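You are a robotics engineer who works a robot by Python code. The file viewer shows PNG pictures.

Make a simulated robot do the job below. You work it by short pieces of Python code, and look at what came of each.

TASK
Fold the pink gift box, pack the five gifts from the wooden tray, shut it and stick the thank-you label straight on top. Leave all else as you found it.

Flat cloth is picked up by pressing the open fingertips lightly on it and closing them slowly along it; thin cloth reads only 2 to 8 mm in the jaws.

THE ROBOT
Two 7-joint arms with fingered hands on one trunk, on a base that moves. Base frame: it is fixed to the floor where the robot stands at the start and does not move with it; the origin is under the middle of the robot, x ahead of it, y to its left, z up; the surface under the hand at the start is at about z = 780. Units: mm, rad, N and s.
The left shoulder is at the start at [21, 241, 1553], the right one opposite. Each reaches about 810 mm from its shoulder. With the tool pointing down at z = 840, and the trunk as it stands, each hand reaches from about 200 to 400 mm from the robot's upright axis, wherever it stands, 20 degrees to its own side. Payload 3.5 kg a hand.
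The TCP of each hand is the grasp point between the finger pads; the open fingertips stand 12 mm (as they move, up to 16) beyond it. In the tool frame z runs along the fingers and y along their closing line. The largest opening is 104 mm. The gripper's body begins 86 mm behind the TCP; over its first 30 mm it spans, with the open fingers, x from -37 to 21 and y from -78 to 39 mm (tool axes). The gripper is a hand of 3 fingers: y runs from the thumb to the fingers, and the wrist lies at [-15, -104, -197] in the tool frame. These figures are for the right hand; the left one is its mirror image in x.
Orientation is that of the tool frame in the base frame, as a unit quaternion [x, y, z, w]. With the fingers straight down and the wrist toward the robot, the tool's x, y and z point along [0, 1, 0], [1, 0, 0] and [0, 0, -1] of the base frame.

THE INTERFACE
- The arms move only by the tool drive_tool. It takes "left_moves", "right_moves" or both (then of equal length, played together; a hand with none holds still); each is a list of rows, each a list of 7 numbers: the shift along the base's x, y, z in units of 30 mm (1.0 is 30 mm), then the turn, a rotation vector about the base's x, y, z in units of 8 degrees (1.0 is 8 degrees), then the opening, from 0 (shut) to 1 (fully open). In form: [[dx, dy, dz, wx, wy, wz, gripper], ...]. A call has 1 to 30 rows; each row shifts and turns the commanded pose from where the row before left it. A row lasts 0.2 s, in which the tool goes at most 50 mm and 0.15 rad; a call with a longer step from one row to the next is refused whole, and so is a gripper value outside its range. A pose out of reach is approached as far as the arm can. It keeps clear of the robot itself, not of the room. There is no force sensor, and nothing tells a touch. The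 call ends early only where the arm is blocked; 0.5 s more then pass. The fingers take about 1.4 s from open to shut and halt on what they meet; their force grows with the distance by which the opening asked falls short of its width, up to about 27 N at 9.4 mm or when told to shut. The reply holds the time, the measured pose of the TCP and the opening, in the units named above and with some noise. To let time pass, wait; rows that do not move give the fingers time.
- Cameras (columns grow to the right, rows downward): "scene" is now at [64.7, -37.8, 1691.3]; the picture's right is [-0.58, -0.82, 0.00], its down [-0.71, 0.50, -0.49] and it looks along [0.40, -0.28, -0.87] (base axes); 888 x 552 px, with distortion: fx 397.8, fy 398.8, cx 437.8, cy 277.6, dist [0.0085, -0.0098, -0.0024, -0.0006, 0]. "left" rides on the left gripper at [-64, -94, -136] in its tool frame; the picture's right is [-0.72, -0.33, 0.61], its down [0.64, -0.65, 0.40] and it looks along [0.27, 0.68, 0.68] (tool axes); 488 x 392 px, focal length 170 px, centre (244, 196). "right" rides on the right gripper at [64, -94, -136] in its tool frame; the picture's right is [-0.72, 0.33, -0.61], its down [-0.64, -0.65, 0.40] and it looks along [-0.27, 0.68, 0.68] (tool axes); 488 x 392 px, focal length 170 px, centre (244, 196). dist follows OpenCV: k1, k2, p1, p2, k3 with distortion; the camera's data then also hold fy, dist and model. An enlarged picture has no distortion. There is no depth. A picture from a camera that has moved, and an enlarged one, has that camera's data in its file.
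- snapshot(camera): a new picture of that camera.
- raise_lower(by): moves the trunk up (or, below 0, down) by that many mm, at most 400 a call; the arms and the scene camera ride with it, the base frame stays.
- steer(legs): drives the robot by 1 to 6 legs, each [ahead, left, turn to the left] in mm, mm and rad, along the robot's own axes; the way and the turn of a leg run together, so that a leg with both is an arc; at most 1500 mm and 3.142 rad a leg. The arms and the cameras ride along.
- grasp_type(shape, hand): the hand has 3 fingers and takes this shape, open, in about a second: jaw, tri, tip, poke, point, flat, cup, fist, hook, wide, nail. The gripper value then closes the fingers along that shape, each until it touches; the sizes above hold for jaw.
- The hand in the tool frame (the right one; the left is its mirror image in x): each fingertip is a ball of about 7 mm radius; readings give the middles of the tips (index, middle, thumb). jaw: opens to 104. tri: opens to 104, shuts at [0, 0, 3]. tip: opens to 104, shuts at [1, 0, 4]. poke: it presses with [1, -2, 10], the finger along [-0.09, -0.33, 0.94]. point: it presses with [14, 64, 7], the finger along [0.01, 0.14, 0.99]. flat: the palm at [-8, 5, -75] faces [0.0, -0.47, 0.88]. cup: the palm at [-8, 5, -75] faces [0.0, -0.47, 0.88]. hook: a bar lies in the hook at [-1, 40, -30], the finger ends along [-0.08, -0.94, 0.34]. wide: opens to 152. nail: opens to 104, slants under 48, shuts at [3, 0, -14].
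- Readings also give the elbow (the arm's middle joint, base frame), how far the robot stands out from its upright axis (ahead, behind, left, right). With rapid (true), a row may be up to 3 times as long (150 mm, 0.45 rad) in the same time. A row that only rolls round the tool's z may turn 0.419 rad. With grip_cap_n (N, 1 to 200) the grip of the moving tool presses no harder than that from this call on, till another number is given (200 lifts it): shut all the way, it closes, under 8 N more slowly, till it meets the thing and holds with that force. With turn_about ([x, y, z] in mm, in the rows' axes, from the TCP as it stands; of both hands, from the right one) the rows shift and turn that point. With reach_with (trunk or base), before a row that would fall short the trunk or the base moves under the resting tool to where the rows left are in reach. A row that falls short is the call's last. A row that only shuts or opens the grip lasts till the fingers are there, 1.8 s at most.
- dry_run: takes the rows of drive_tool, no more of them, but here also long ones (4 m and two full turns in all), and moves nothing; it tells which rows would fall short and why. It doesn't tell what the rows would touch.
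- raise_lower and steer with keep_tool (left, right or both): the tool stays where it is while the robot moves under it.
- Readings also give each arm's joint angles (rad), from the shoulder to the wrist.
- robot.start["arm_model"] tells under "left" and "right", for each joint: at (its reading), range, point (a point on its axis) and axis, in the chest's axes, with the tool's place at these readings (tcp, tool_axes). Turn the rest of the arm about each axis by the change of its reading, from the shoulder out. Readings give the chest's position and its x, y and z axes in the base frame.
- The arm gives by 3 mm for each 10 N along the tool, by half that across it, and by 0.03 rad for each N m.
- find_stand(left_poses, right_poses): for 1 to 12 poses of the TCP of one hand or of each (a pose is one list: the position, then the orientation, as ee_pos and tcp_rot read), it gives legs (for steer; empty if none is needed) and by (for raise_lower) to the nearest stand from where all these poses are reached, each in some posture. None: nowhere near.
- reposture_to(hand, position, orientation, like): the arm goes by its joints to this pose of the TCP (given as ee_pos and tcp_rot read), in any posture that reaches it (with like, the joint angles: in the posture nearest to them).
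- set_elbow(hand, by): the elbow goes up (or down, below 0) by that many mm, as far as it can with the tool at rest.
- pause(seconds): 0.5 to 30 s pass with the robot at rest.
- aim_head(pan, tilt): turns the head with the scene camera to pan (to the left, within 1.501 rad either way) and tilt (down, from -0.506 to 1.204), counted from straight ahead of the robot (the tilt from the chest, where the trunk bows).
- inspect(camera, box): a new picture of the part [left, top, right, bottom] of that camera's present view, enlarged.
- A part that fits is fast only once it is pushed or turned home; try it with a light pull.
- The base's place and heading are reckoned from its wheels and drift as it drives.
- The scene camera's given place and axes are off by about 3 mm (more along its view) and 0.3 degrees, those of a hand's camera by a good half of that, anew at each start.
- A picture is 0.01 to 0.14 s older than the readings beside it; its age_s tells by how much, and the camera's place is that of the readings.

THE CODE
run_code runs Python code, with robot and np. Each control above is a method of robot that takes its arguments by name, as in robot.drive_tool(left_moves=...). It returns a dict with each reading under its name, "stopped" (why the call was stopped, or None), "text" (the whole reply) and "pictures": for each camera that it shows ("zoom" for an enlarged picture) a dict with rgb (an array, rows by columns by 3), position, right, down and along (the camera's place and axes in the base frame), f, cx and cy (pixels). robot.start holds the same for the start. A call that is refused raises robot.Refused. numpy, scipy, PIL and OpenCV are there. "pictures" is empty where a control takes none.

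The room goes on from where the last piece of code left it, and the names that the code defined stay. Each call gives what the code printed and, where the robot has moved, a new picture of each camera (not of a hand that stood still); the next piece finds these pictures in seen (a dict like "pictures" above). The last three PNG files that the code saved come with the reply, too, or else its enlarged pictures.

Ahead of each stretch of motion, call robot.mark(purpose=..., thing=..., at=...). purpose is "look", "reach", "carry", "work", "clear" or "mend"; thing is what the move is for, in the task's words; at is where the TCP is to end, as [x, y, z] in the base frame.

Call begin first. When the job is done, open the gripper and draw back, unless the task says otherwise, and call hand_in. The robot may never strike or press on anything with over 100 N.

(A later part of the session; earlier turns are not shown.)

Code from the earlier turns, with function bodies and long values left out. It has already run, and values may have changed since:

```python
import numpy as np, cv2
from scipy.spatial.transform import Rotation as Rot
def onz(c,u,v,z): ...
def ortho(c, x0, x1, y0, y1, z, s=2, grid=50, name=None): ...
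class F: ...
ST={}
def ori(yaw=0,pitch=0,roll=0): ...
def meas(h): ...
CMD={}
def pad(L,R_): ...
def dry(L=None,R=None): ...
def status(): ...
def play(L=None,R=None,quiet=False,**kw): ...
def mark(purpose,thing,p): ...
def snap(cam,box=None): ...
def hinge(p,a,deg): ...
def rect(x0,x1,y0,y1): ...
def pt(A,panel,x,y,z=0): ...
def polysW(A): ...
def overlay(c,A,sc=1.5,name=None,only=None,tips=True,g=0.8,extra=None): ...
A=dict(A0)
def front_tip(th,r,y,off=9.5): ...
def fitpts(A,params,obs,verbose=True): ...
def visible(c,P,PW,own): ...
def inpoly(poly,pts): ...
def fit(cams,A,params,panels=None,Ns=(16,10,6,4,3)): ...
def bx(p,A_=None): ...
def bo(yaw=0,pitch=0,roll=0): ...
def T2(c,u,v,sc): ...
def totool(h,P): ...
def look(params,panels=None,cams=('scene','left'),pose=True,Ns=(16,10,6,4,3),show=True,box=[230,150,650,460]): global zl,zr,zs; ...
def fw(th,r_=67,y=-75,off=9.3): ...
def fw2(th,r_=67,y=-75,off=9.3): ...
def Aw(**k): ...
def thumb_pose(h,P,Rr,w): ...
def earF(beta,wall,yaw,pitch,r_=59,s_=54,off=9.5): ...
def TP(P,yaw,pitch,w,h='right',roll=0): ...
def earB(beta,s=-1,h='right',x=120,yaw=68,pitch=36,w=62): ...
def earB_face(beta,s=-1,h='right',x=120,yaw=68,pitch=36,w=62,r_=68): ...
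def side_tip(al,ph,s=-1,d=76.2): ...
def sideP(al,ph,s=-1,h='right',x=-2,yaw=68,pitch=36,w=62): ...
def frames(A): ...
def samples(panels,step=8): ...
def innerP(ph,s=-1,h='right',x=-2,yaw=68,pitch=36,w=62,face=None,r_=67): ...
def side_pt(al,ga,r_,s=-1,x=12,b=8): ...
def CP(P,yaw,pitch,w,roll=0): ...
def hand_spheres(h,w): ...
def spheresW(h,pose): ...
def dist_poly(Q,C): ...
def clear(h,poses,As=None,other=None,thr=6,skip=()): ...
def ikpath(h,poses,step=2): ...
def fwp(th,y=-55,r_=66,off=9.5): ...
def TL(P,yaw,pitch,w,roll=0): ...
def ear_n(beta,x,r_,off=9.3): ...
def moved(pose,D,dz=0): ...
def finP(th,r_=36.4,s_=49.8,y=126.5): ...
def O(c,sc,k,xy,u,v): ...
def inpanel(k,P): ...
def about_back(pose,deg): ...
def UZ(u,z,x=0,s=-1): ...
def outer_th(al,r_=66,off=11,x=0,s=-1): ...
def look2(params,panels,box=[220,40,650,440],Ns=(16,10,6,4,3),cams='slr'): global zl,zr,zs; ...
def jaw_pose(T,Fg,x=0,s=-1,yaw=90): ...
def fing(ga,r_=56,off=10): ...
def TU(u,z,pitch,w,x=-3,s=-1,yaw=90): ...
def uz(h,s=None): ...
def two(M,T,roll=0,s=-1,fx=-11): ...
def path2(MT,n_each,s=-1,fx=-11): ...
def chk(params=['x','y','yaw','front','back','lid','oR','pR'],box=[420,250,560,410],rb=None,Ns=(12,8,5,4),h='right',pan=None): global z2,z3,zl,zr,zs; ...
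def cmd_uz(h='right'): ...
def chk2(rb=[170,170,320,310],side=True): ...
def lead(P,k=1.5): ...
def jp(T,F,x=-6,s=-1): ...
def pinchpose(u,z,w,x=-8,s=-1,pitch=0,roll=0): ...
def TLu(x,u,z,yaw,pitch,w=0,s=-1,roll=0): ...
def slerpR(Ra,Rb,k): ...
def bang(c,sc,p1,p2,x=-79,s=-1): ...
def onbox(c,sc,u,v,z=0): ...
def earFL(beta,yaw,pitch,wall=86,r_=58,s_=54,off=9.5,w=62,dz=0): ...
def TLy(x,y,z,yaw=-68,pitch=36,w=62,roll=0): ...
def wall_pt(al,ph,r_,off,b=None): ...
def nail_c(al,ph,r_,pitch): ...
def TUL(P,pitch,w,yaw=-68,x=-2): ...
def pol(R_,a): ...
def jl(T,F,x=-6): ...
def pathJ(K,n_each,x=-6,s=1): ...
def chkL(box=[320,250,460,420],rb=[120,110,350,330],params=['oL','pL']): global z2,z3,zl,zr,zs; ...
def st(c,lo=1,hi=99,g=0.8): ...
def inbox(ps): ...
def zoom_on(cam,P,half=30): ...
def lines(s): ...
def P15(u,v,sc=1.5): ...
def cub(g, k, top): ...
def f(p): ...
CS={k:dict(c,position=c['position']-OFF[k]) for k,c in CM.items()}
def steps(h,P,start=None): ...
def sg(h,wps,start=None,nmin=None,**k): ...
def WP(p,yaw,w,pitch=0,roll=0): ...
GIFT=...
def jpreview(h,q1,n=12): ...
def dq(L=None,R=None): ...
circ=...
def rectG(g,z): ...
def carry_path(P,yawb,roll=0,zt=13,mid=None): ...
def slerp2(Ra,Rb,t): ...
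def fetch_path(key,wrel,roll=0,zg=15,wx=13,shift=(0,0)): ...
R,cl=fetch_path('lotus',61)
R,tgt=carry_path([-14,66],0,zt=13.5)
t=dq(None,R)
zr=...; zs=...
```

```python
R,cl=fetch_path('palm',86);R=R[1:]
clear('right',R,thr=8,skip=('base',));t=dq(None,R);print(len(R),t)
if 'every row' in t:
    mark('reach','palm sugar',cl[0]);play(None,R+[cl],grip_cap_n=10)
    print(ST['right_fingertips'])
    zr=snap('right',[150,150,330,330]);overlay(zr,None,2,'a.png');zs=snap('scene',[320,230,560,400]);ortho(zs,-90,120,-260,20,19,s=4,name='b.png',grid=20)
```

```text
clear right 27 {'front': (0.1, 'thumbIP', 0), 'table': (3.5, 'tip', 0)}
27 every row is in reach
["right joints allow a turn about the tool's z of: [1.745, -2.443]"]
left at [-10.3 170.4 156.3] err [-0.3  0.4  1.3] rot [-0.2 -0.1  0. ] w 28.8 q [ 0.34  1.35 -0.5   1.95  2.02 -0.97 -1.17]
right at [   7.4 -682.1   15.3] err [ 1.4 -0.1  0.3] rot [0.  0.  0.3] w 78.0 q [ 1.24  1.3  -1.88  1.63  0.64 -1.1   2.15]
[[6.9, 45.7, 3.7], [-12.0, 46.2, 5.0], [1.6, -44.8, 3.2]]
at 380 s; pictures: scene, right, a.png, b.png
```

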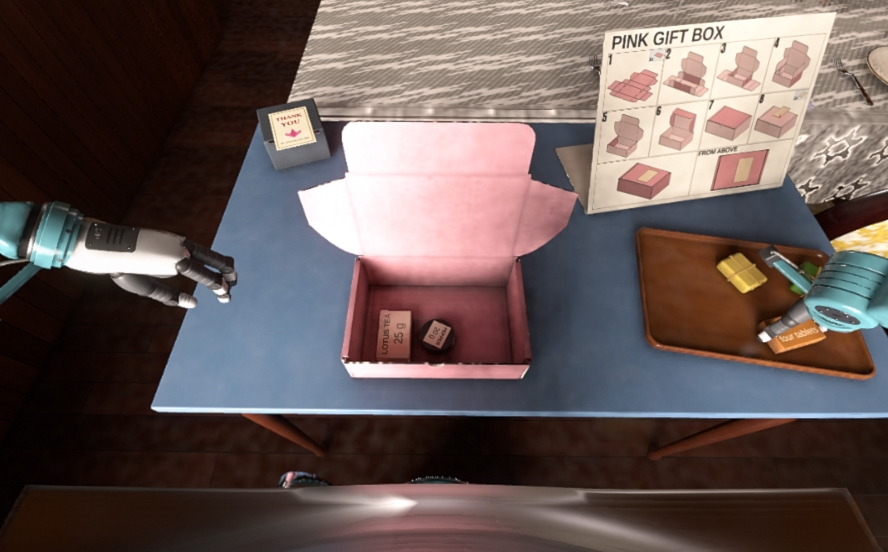

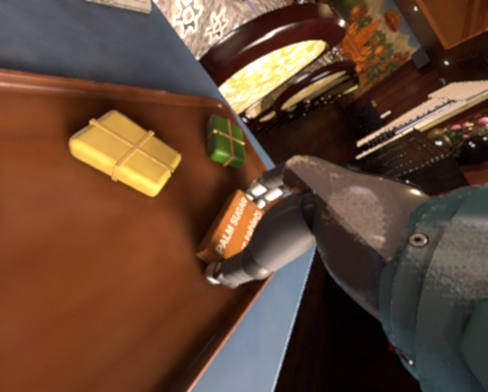

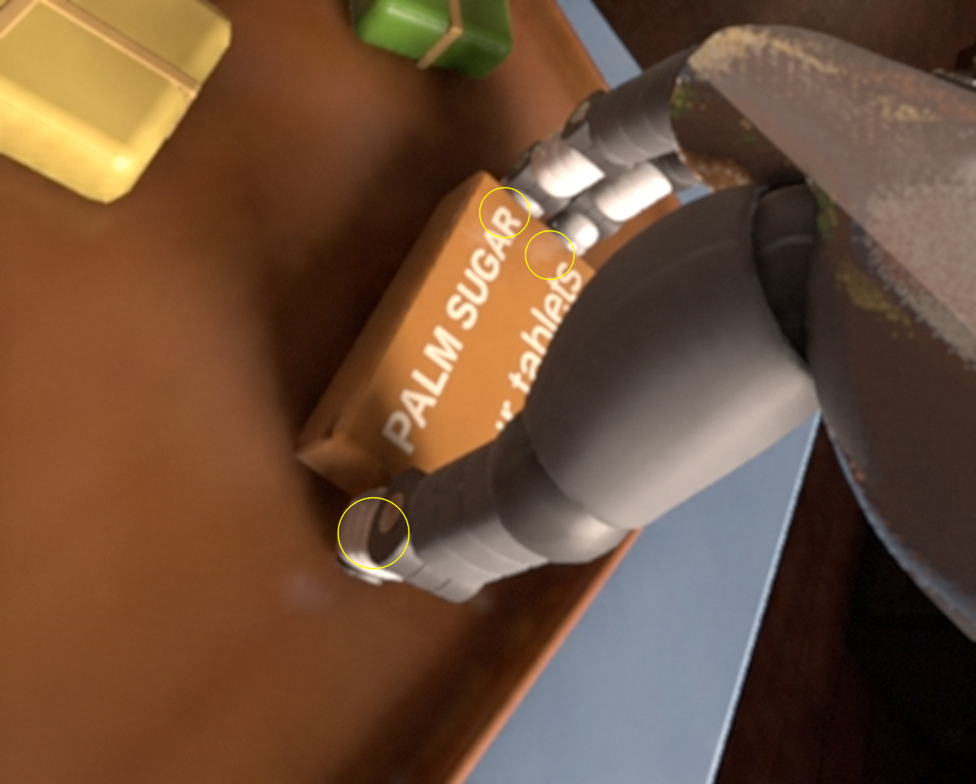

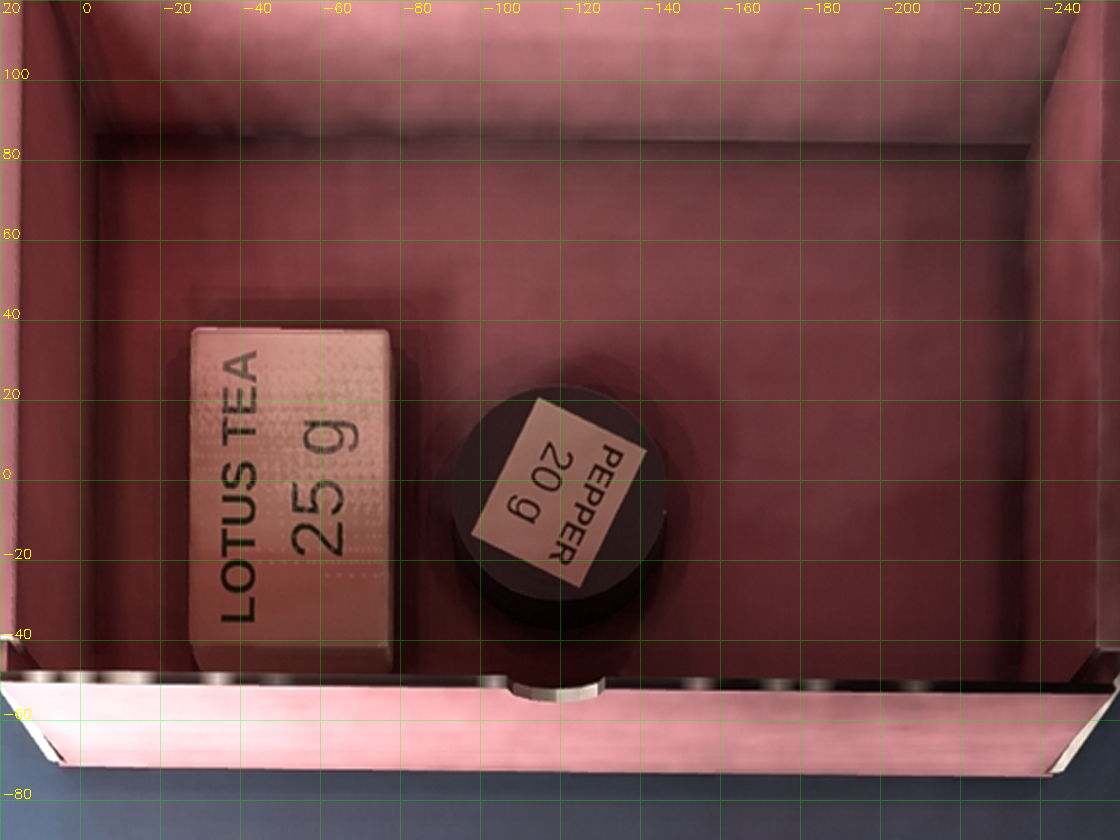

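```python
zq=snap('right',[55,85,265,205]);zs2=snap('scene',[690,230,850,330])
ortho(zq,50,170,-820,-600,19,s=5,name='a.png',grid=20);ortho(CS['hi'],50,170,-820,-600,19,s=5,name='b.png',grid=20)
R,tgt=carry_path([-14,-63],0,zt=12.5)
clear('right',R,thr=8,skip=('base',));t=dq(None,R);print(len(R),t)
if 'every row' in t:
    mark('carry','palm sugar',tgt[0]);play(None,R)
    zr=snap('right');overlay(zr,None,2,'c.png')
```

```text
clear right 24 {'front': (7.7, 'thumbB', 23), 'table': (2.5, 'tip', 23)}
24 every row is in reach
["right joints allow a turn about the tool's z of: [1.571, -1.571]"]
left at [-10.7 170.4 156.4] err [-0.7  0.4  1.4] rot [-0.2 -0.1  0. ] w 28.8 q [ 0.34  1.35 -0.5   1.95  2.02 -0.97 -1.17]
right at [  -1.  -180.8   16. ] err [-0.1  1.1  3.5] rot [ 0.4 -0.1 -0.2] w 77.5 q [ 1.2   0.4  -1.97  1.98  0.27 -1.45  1.93]
at 385 s; pictures: scene, right, a.png, b.png, c.png
```

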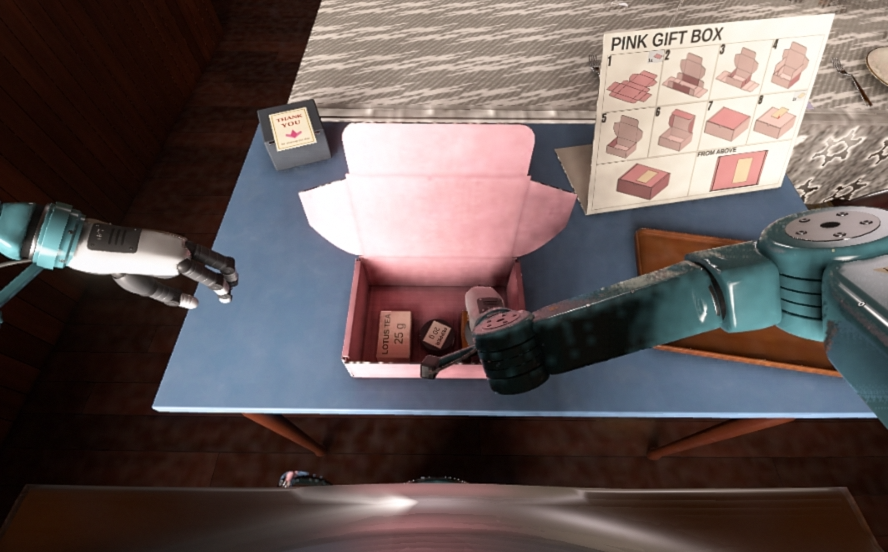

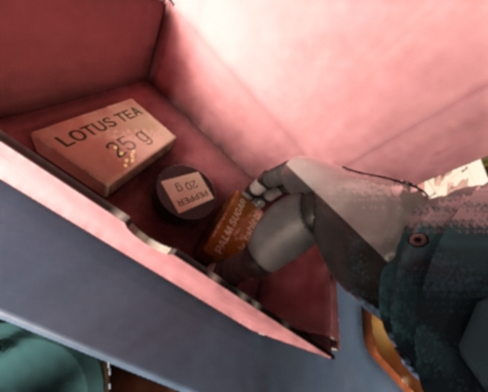

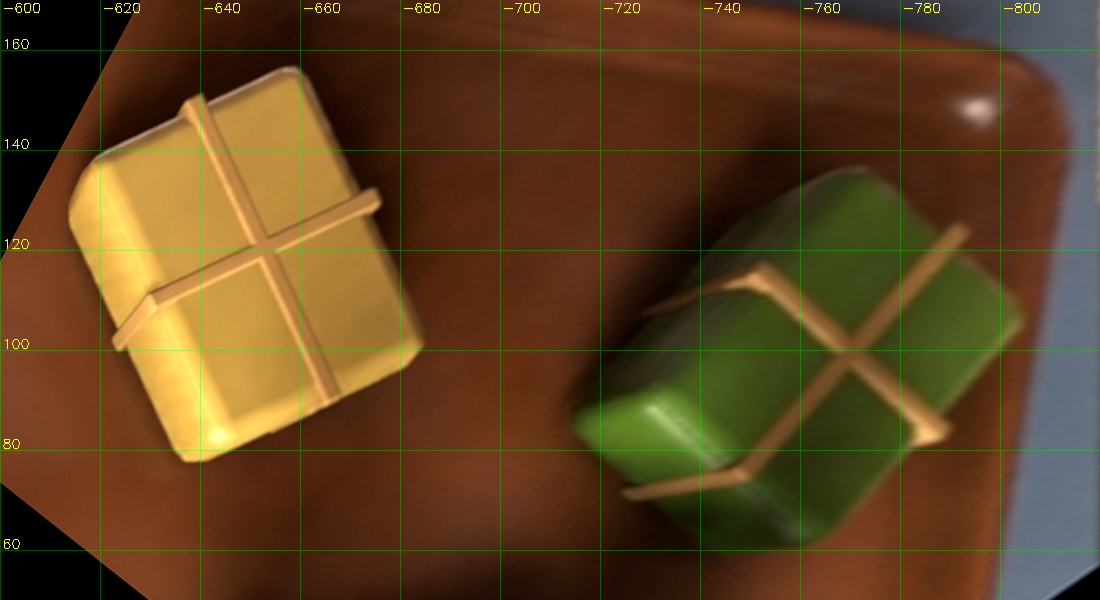

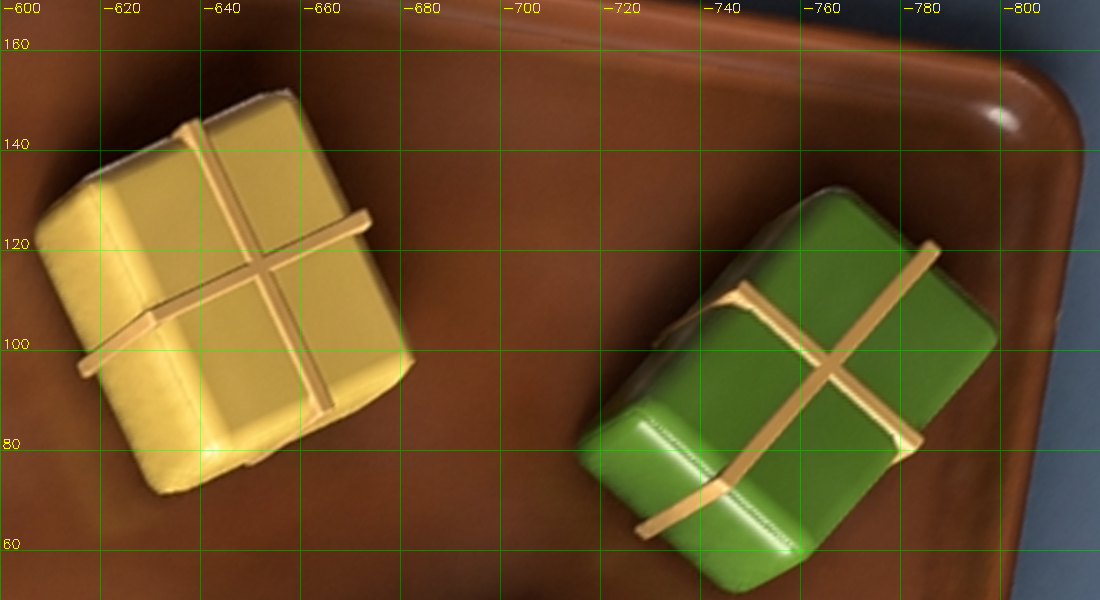

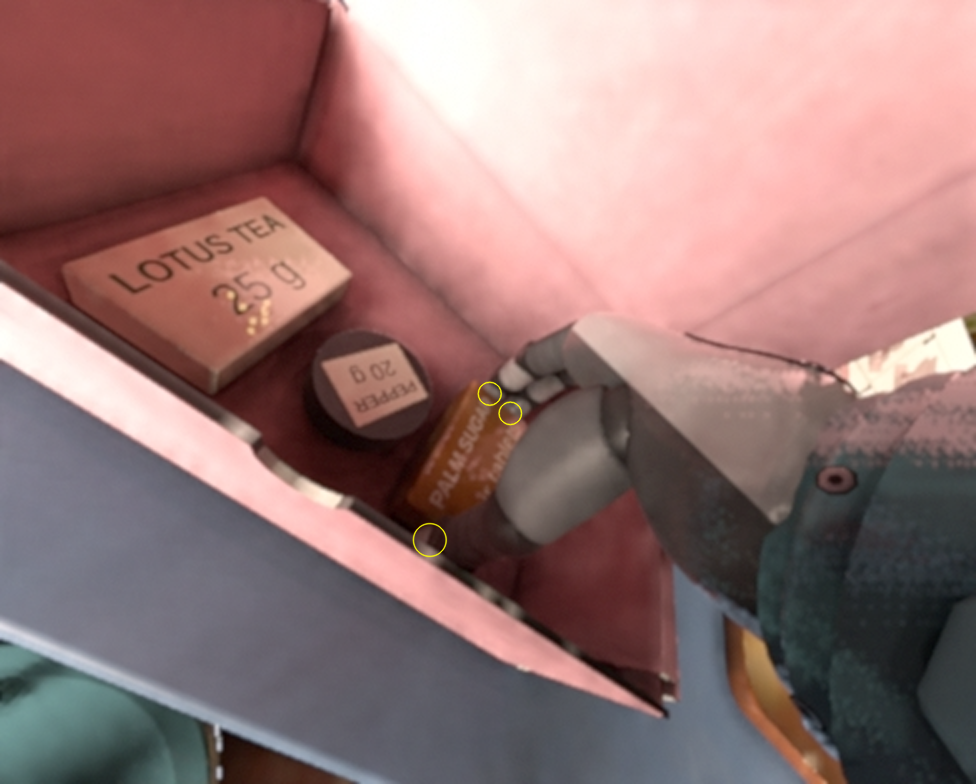

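```python
GIFT['yellow']['c']=[120.3,-652.8];GIFT['green']['c']=[98.8,-766.5];GIFT['yellow']['w']=62;GIFT['green']['w']=63
R,cl=fetch_path('yellow',85,roll=-10,zg=15.5);R=R[1:]
clear('right',R,thr=8,skip=('base',));t=dq(None,R);print(len(R),t)
if 'every row' in t:
    mark('reach','yellow parcel',cl[0]);play(None,R+[cl],grip_cap_n=10)
    print(ST['right_fingertips'])
    zr=snap('right',[150,150,330,330])
    def heldbox(L_,W_,h,z0=2.5,off=-1.5,roll=-10):
        p,Rm=meas('right');Rf=Rm@Rot.from_euler('y',-roll,degrees=True).as_matrix()
        ey=Rm[:,1].copy();ey[2]=0;ey/=np.linalg.norm(ey);ex=np.array([-ey[1],ey[0],0]);c=np.r_[p[:2],0]+off*ex
        return [[c+sx*W_/2*ex+sy*L_/2*ey+[0,0,z] for sx,sy in((1,1),(1,-1),(-1,-1),(-1,1),(1,1))] for z in (z0,z0+h)]
    overlay(zr,None,2,'a.png',extra=heldbox(62,45,16));zs=snap('scene',[320,230,560,400]);ortho(zs,-90,120,-260,20,19,s=4,name='b.png',grid=20)
```

```text
clear right 23 {'front': (0.4, 'thumbIP', 0), 'table': (2.5, 'tip', 0)}
23 every row is in reach
["right joints allow a turn about the tool's z of: [0.175, -0.524]"]
left at [-10.4 170.6 156.3] err [-0.4  0.6  1.3] rot [-0.2 -0.1  0. ] w 28.8 q [ 0.34  1.35 -0.5   1.95  2.02 -0.97 -1.17]
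right at [ 118.8 -652.9   16.1] err [-0.9 -1.5  0.6] rot [ 0.2 -0.3  0.1] w 59.4 q [ 1.12  1.16 -1.68  1.07  2.31 -0.35 -1.14]
[[6.1, 36.8, 3.6], [-10.9, 37.5, 3.7], [-0.5, -38.4, 3.1]]
at 392 s; pictures: scene, right, a.png, b.png
```

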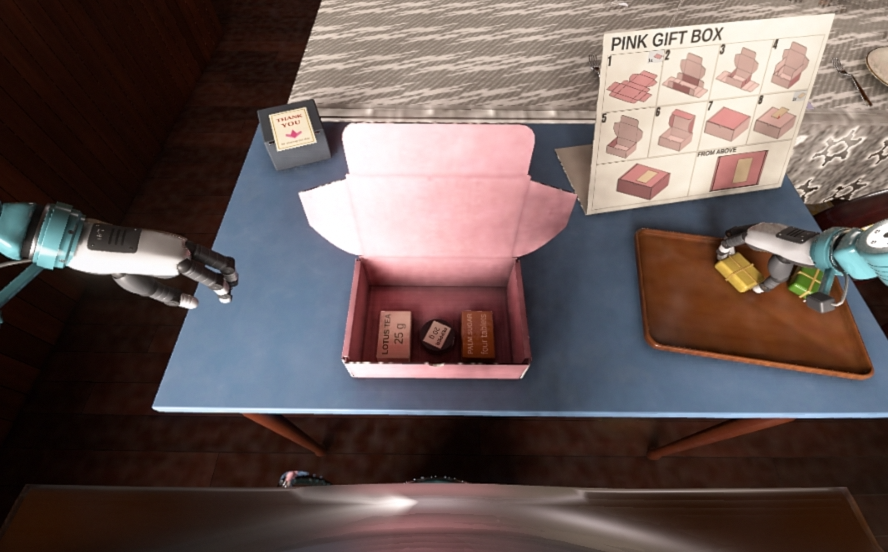

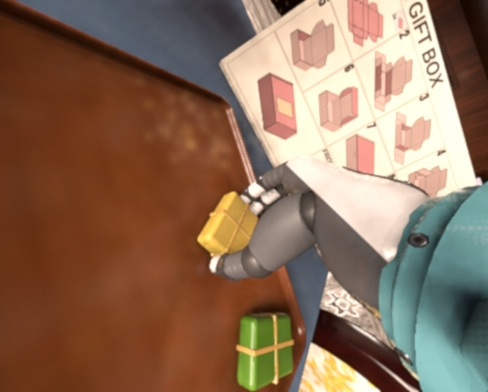

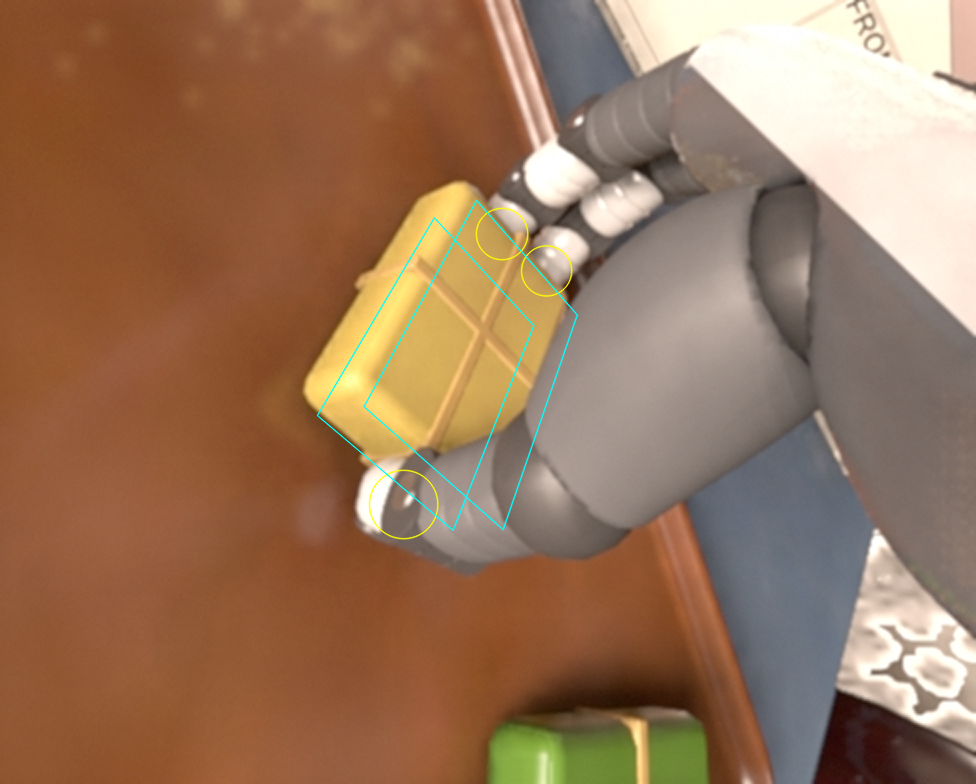

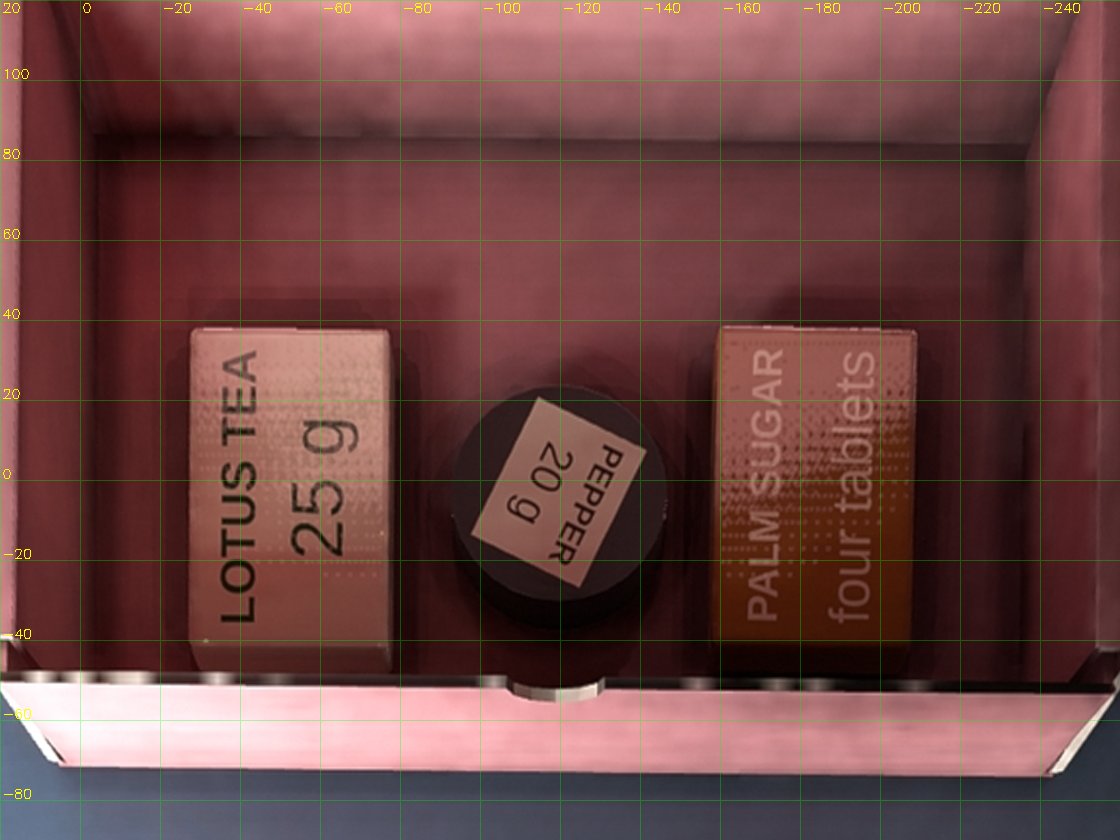

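```python
zs2=snap('scene',[700,230,790,310]);overlay(zs2,None,1.5,'a.png')
p,Rm=meas('right');ey=Rm[:,1].copy();ey[2]=0;ey/=np.linalg.norm(ey);ex=np.array([-ey[1],ey[0],0])
for nm,(u,v),z in [('cross',(483,329),19.5),('near end',(432,447),19.5),('far end',(521,232),19.5),('left',(417,261),19.5),('leftbot',(358,286),2)]:
    Q=onz(zr,*P15(u,v,2),z);print(nm,Q.round(1),'in hand',round((Q-p)@ex,1),round((Q-p)@ey,1))
ortho(zs2,50,170,-720,-600,19.5,s=5,name='b.png',grid=20)
```

```text
cross [ 120.  -648.6   19.5] in hand 3.4 2.9
near end [  92.  -662.3   19.5] in hand 2.9 -28.3
far end [ 148.1 -633.6   19.5] in hand 5.1 34.7
left [ 109.8 -627.    19.5] in hand 27.3 2.9
leftbot [ 106.  -627.4    2. ] in hand 28.6 -0.8
at 392 s; pictures: a.png, b.png
```

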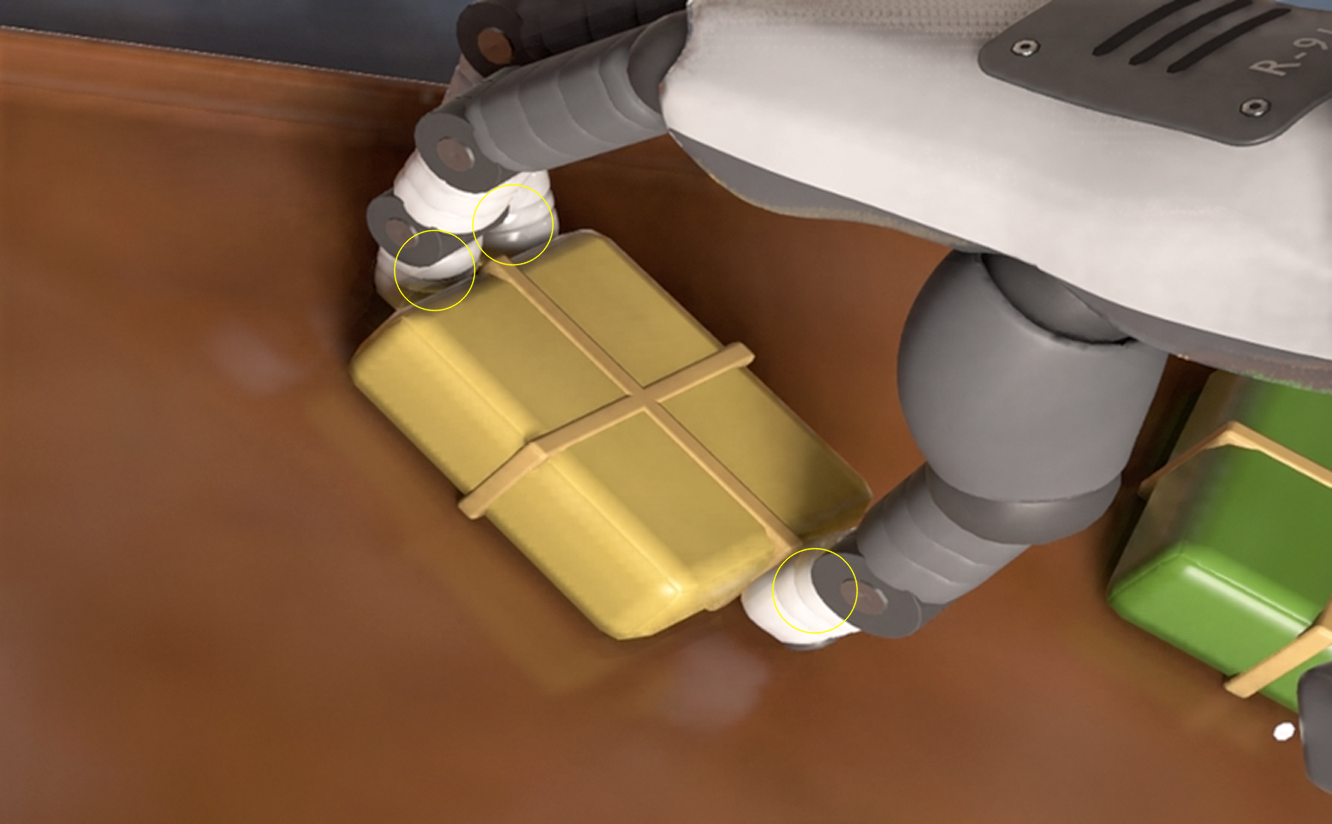

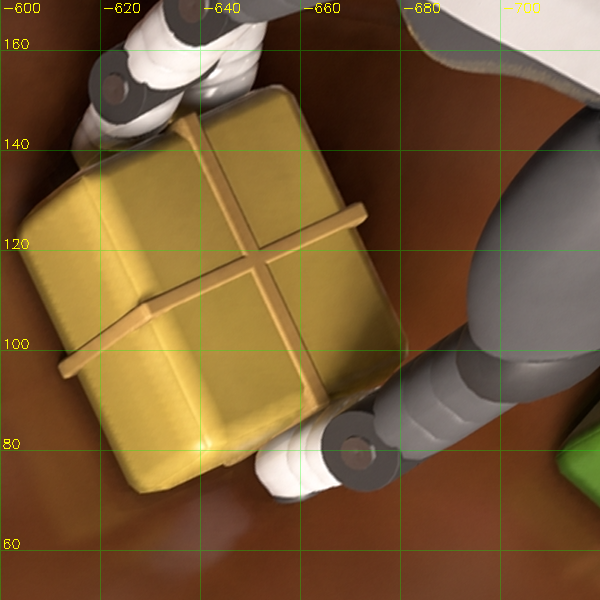

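```python
def carry_back(P,zt):
    p0,R0_,g0=CMD['right'];tgt=(bx([P[0],P[1],zt]),bo(90,0,-10),g0)
    def at(p,t): return (np.array(p,float),slerp2(R0_,tgt[1],t),g0)
    m1=[0.5*p0[0],0.55*p0[1]+0.45*(-290),100]
    wps=[(p0+[0,0,32],R0_,g0,14),at(m1,0.5),at([20,-275,118],0.92),(bx([35,P[1]-12,104]),tgt[1],g0),(bx([P[0]-2,P[1],62]),tgt[1],g0,20),(bx([P[0],P[1],38]),tgt[1],g0,14),(tgt[0],tgt[1],g0,9)]
    return sg('right',wps,v=32,w=0.135),tgt
R,tgt=carry_back([56,49],13.5)
clear('right',R,thr=12,skip=('base',));t=dq(None,R);print(len(R),t)
if 'every row' in t:
    mark('carry','yellow parcel',tgt[0]);play(None,R)
    zr=snap('right',[150,150,330,330]);overlay(zr,None,2,'a.png',g=0.7);zs=snap('scene',[320,230,560,400]);overlay(zs,None,1.5,'b.png')
```

```text
clear right 28 {'back': (4.8, 'tip', 27), 'table': (2.5, 'tip', 27)}
28 every row is in reach
["right joints allow a turn about the tool's z of: [0.0, -1.222]"]
left at [-10.3 170.5 156.3] err [-0.3  0.5  1.3] rot [-0.2 -0.1  0. ] w 28.8 q [ 0.34  1.34 -0.5   1.94  2.02 -0.97 -1.17]
right at [ 69.2 -70.6  16. ] err [-1.   0.   2.5] rot [0.4 0.2 0.1] w 58.4 q [ 1.26  0.24 -1.83  1.38  1.33 -0.5  -0.45]
at 398 s; pictures: scene, right, a.png, b.png
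```

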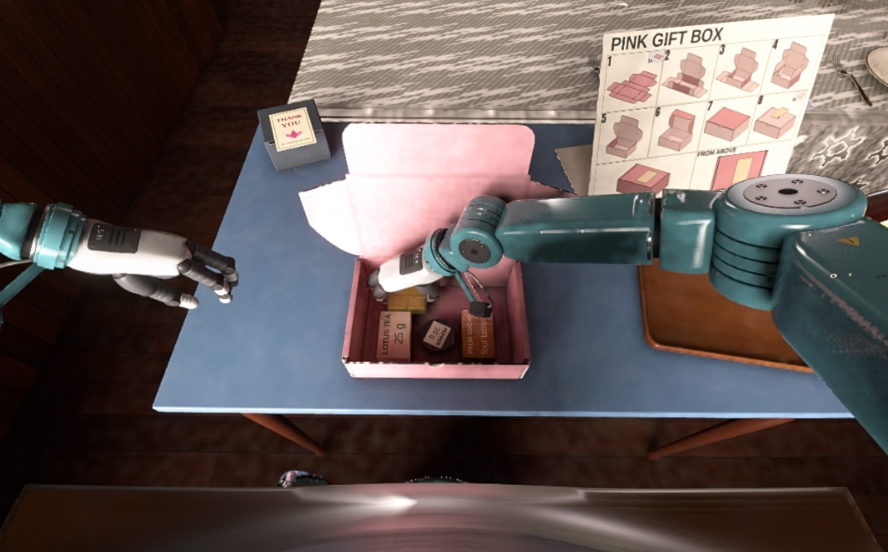

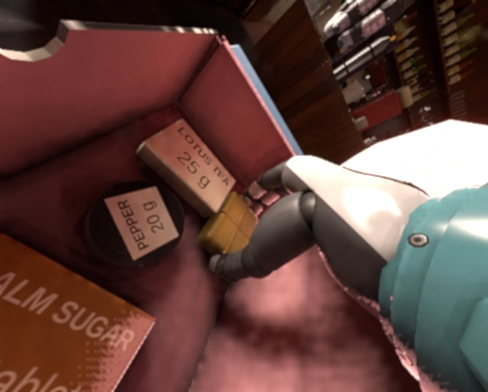

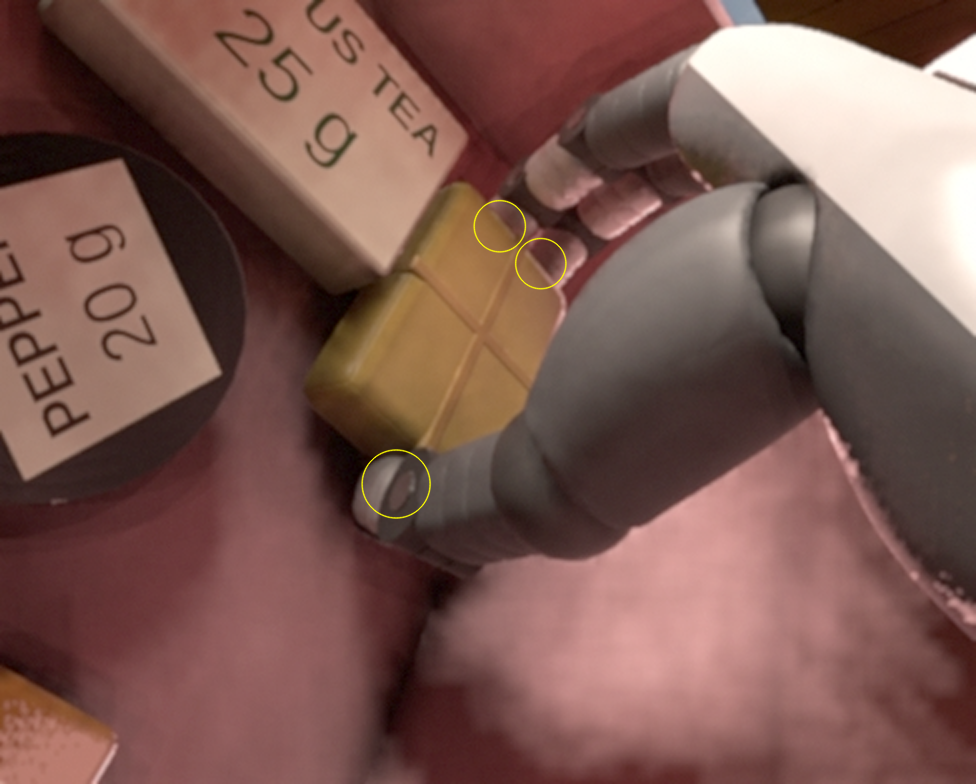

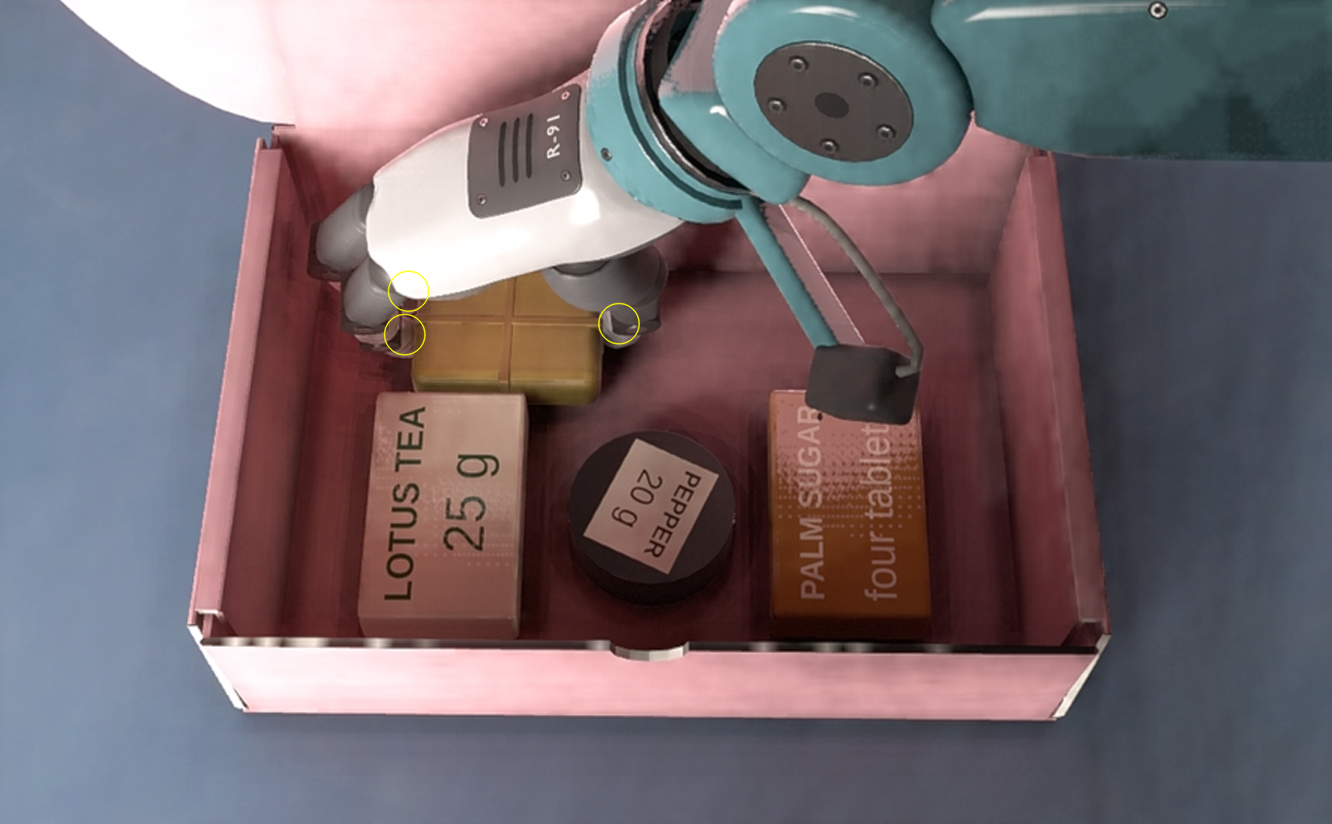

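```python
GIFT['green']['c']=[97.2,-764.3]
R,cl=fetch_path('green',69,roll=-10,zg=15.5,wx=12);R=R[1:]
clear('right',R,thr=10,skip=('base',));t=dq(None,R);print(len(R),t)
if 'every row' in t:
    mark('reach','green parcel',cl[0]);play(None,R+[cl],grip_cap_n=10)
    print(ST['right_fingertips'])
    zr=snap('right',[150,150,330,330]);overlay(zr,None,2,'a.png',extra=heldbox(62,45,19,off=0));zs=snap('scene',[320,230,560,400]);ortho(zs,-90,120,-260,20,19,s=4,name='b.png',grid=20)
```

```text
clear right 29 {'back': (4.8, 'tip', 0), 'iL': (9.3, 'pip', 0), 'table': (2.5, 'tip', 0), 'bL': (9.4, 'pip', 2)}
29 every row is in reach
["right joints allow a turn about the tool's z of: [0.873, -0.175]"]
left at [-10.3 170.5 156.3] err [-0.3  0.5  1.3] rot [-0.2 -0.1  0. ] w 28.8 q [ 0.34  1.35 -0.5   1.95  2.02 -0.97 -1.17]
right at [  96.1 -763.3   16.4] err [-2.1 -0.1  0.9] rot [-0.1 -0.2  0.2] w 58.7 q [ 1.1   1.11 -1.61  1.    0.83 -0.66  1.14]
[[6.1, 36.3, 4.0], [-10.5, 36.0, 3.8], [-0.1, -39.2, 2.1]]
at 406 s; pictures: scene, right, a.png, b.png
```

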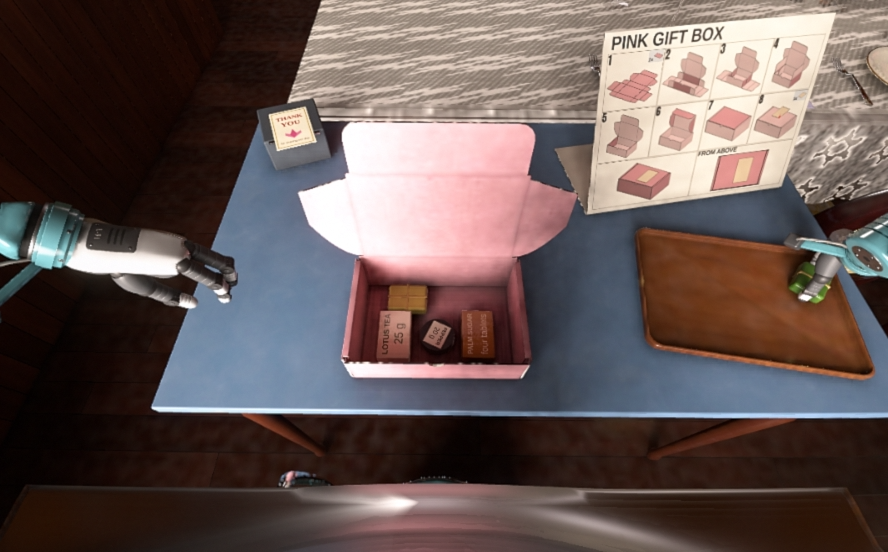

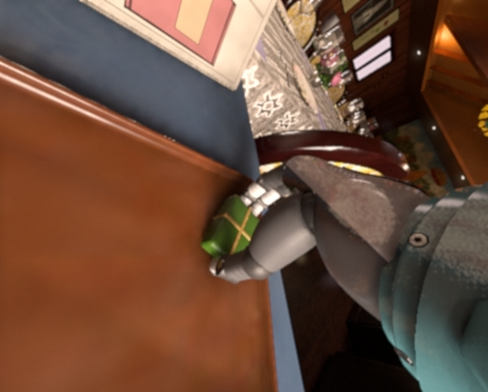

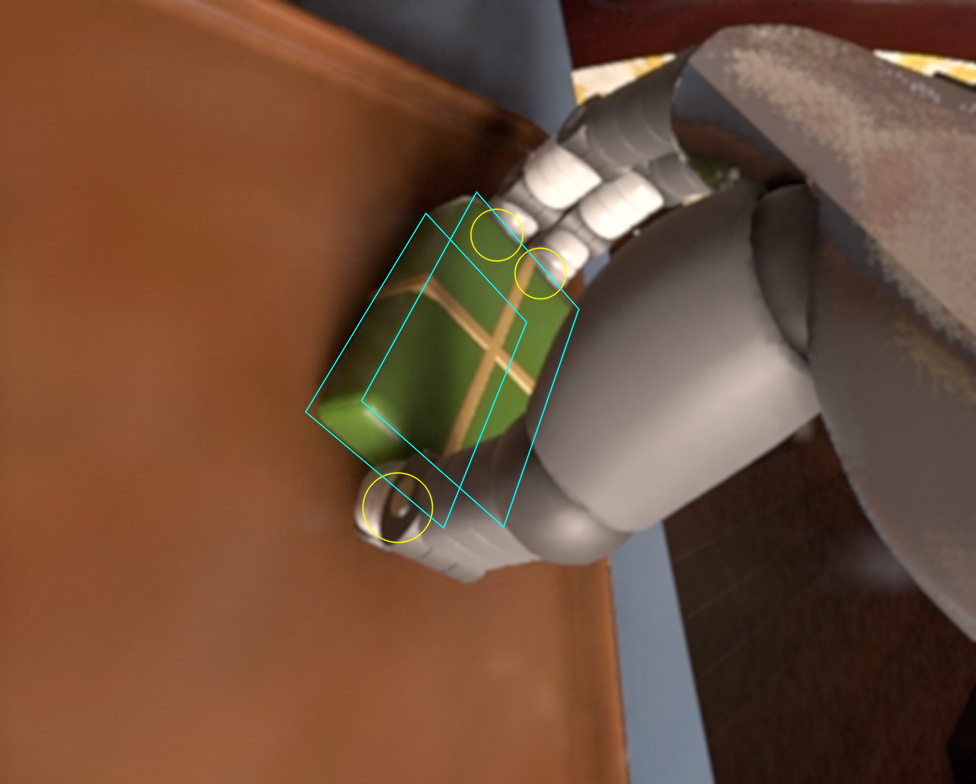

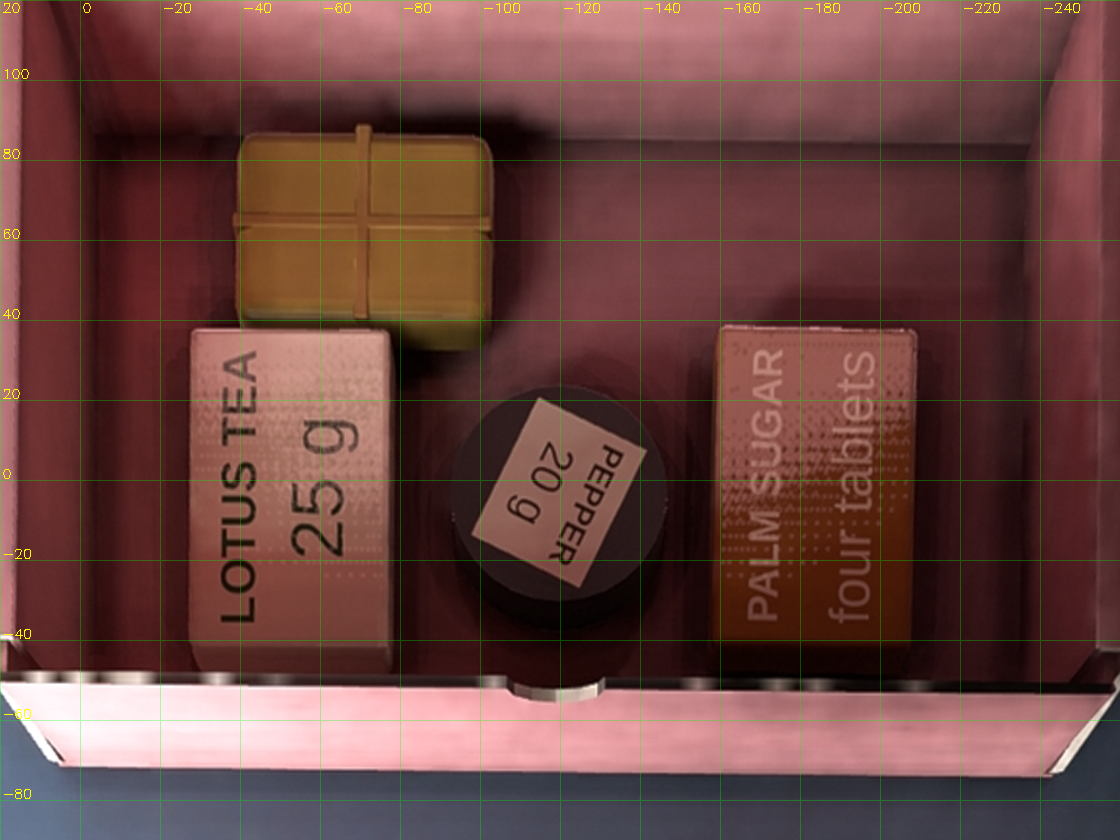

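```python
p,Rm=meas('right');ey=Rm[:,1].copy();ey[2]=0;ey/=np.linalg.norm(ey);ex=np.array([-ey[1],ey[0],0])
Q=onz(zr,*P15(493,352,2),22.5);off=(Q-p)@ex;print(off,(Q-p)@ey)
R,tgt=carry_back([53+1+off+1.5,-49],13.5)
clear('right',R,thr=12,skip=('base',));t=dq(None,R);print(len(R),t,tgt[0])
if 'every row' in t and abs(off+2)<4:
    mark('carry','green parcel',tgt[0]);play(None,R)
    zr=snap('right',[150,150,330,330]);overlay(zr,None,2,'a.png',g=0.7);zs=snap('scene',[320,230,560,400]);overlay(zs,None,1.5,'b.png')
```

```text
-1.0244282205618338 -0.970032767842636
clear right 30 {'back': (6.4, 'tip', 29), 'table': (2.5, 'tip', 29), 'bR': (10.2, 'thumbB', 29), 'iR': (11.0, 'thumbB', 29)}
30 every row is in reach [  67.73 -168.57   13.5 ]
["right joints allow a turn about the tool's z of: [0.0, -2.618]"]
left at [-10.3 170.5 156.2] err [-0.3  0.5  1.2] rot [-0.2 -0.1  0. ] w 28.8 q [ 0.34  1.34 -0.5   1.95  2.02 -0.97 -1.17]
right at [  64.9 -169.5   14.5] err [-2.8 -0.9  1. ] rot [ 0.2  0.2 -0.2] w 58.4 q [ 1.22  0.54 -1.75  1.56  1.4  -0.52 -0.65]
at 412 s; pictures: scene, right, a.png, b.png
```

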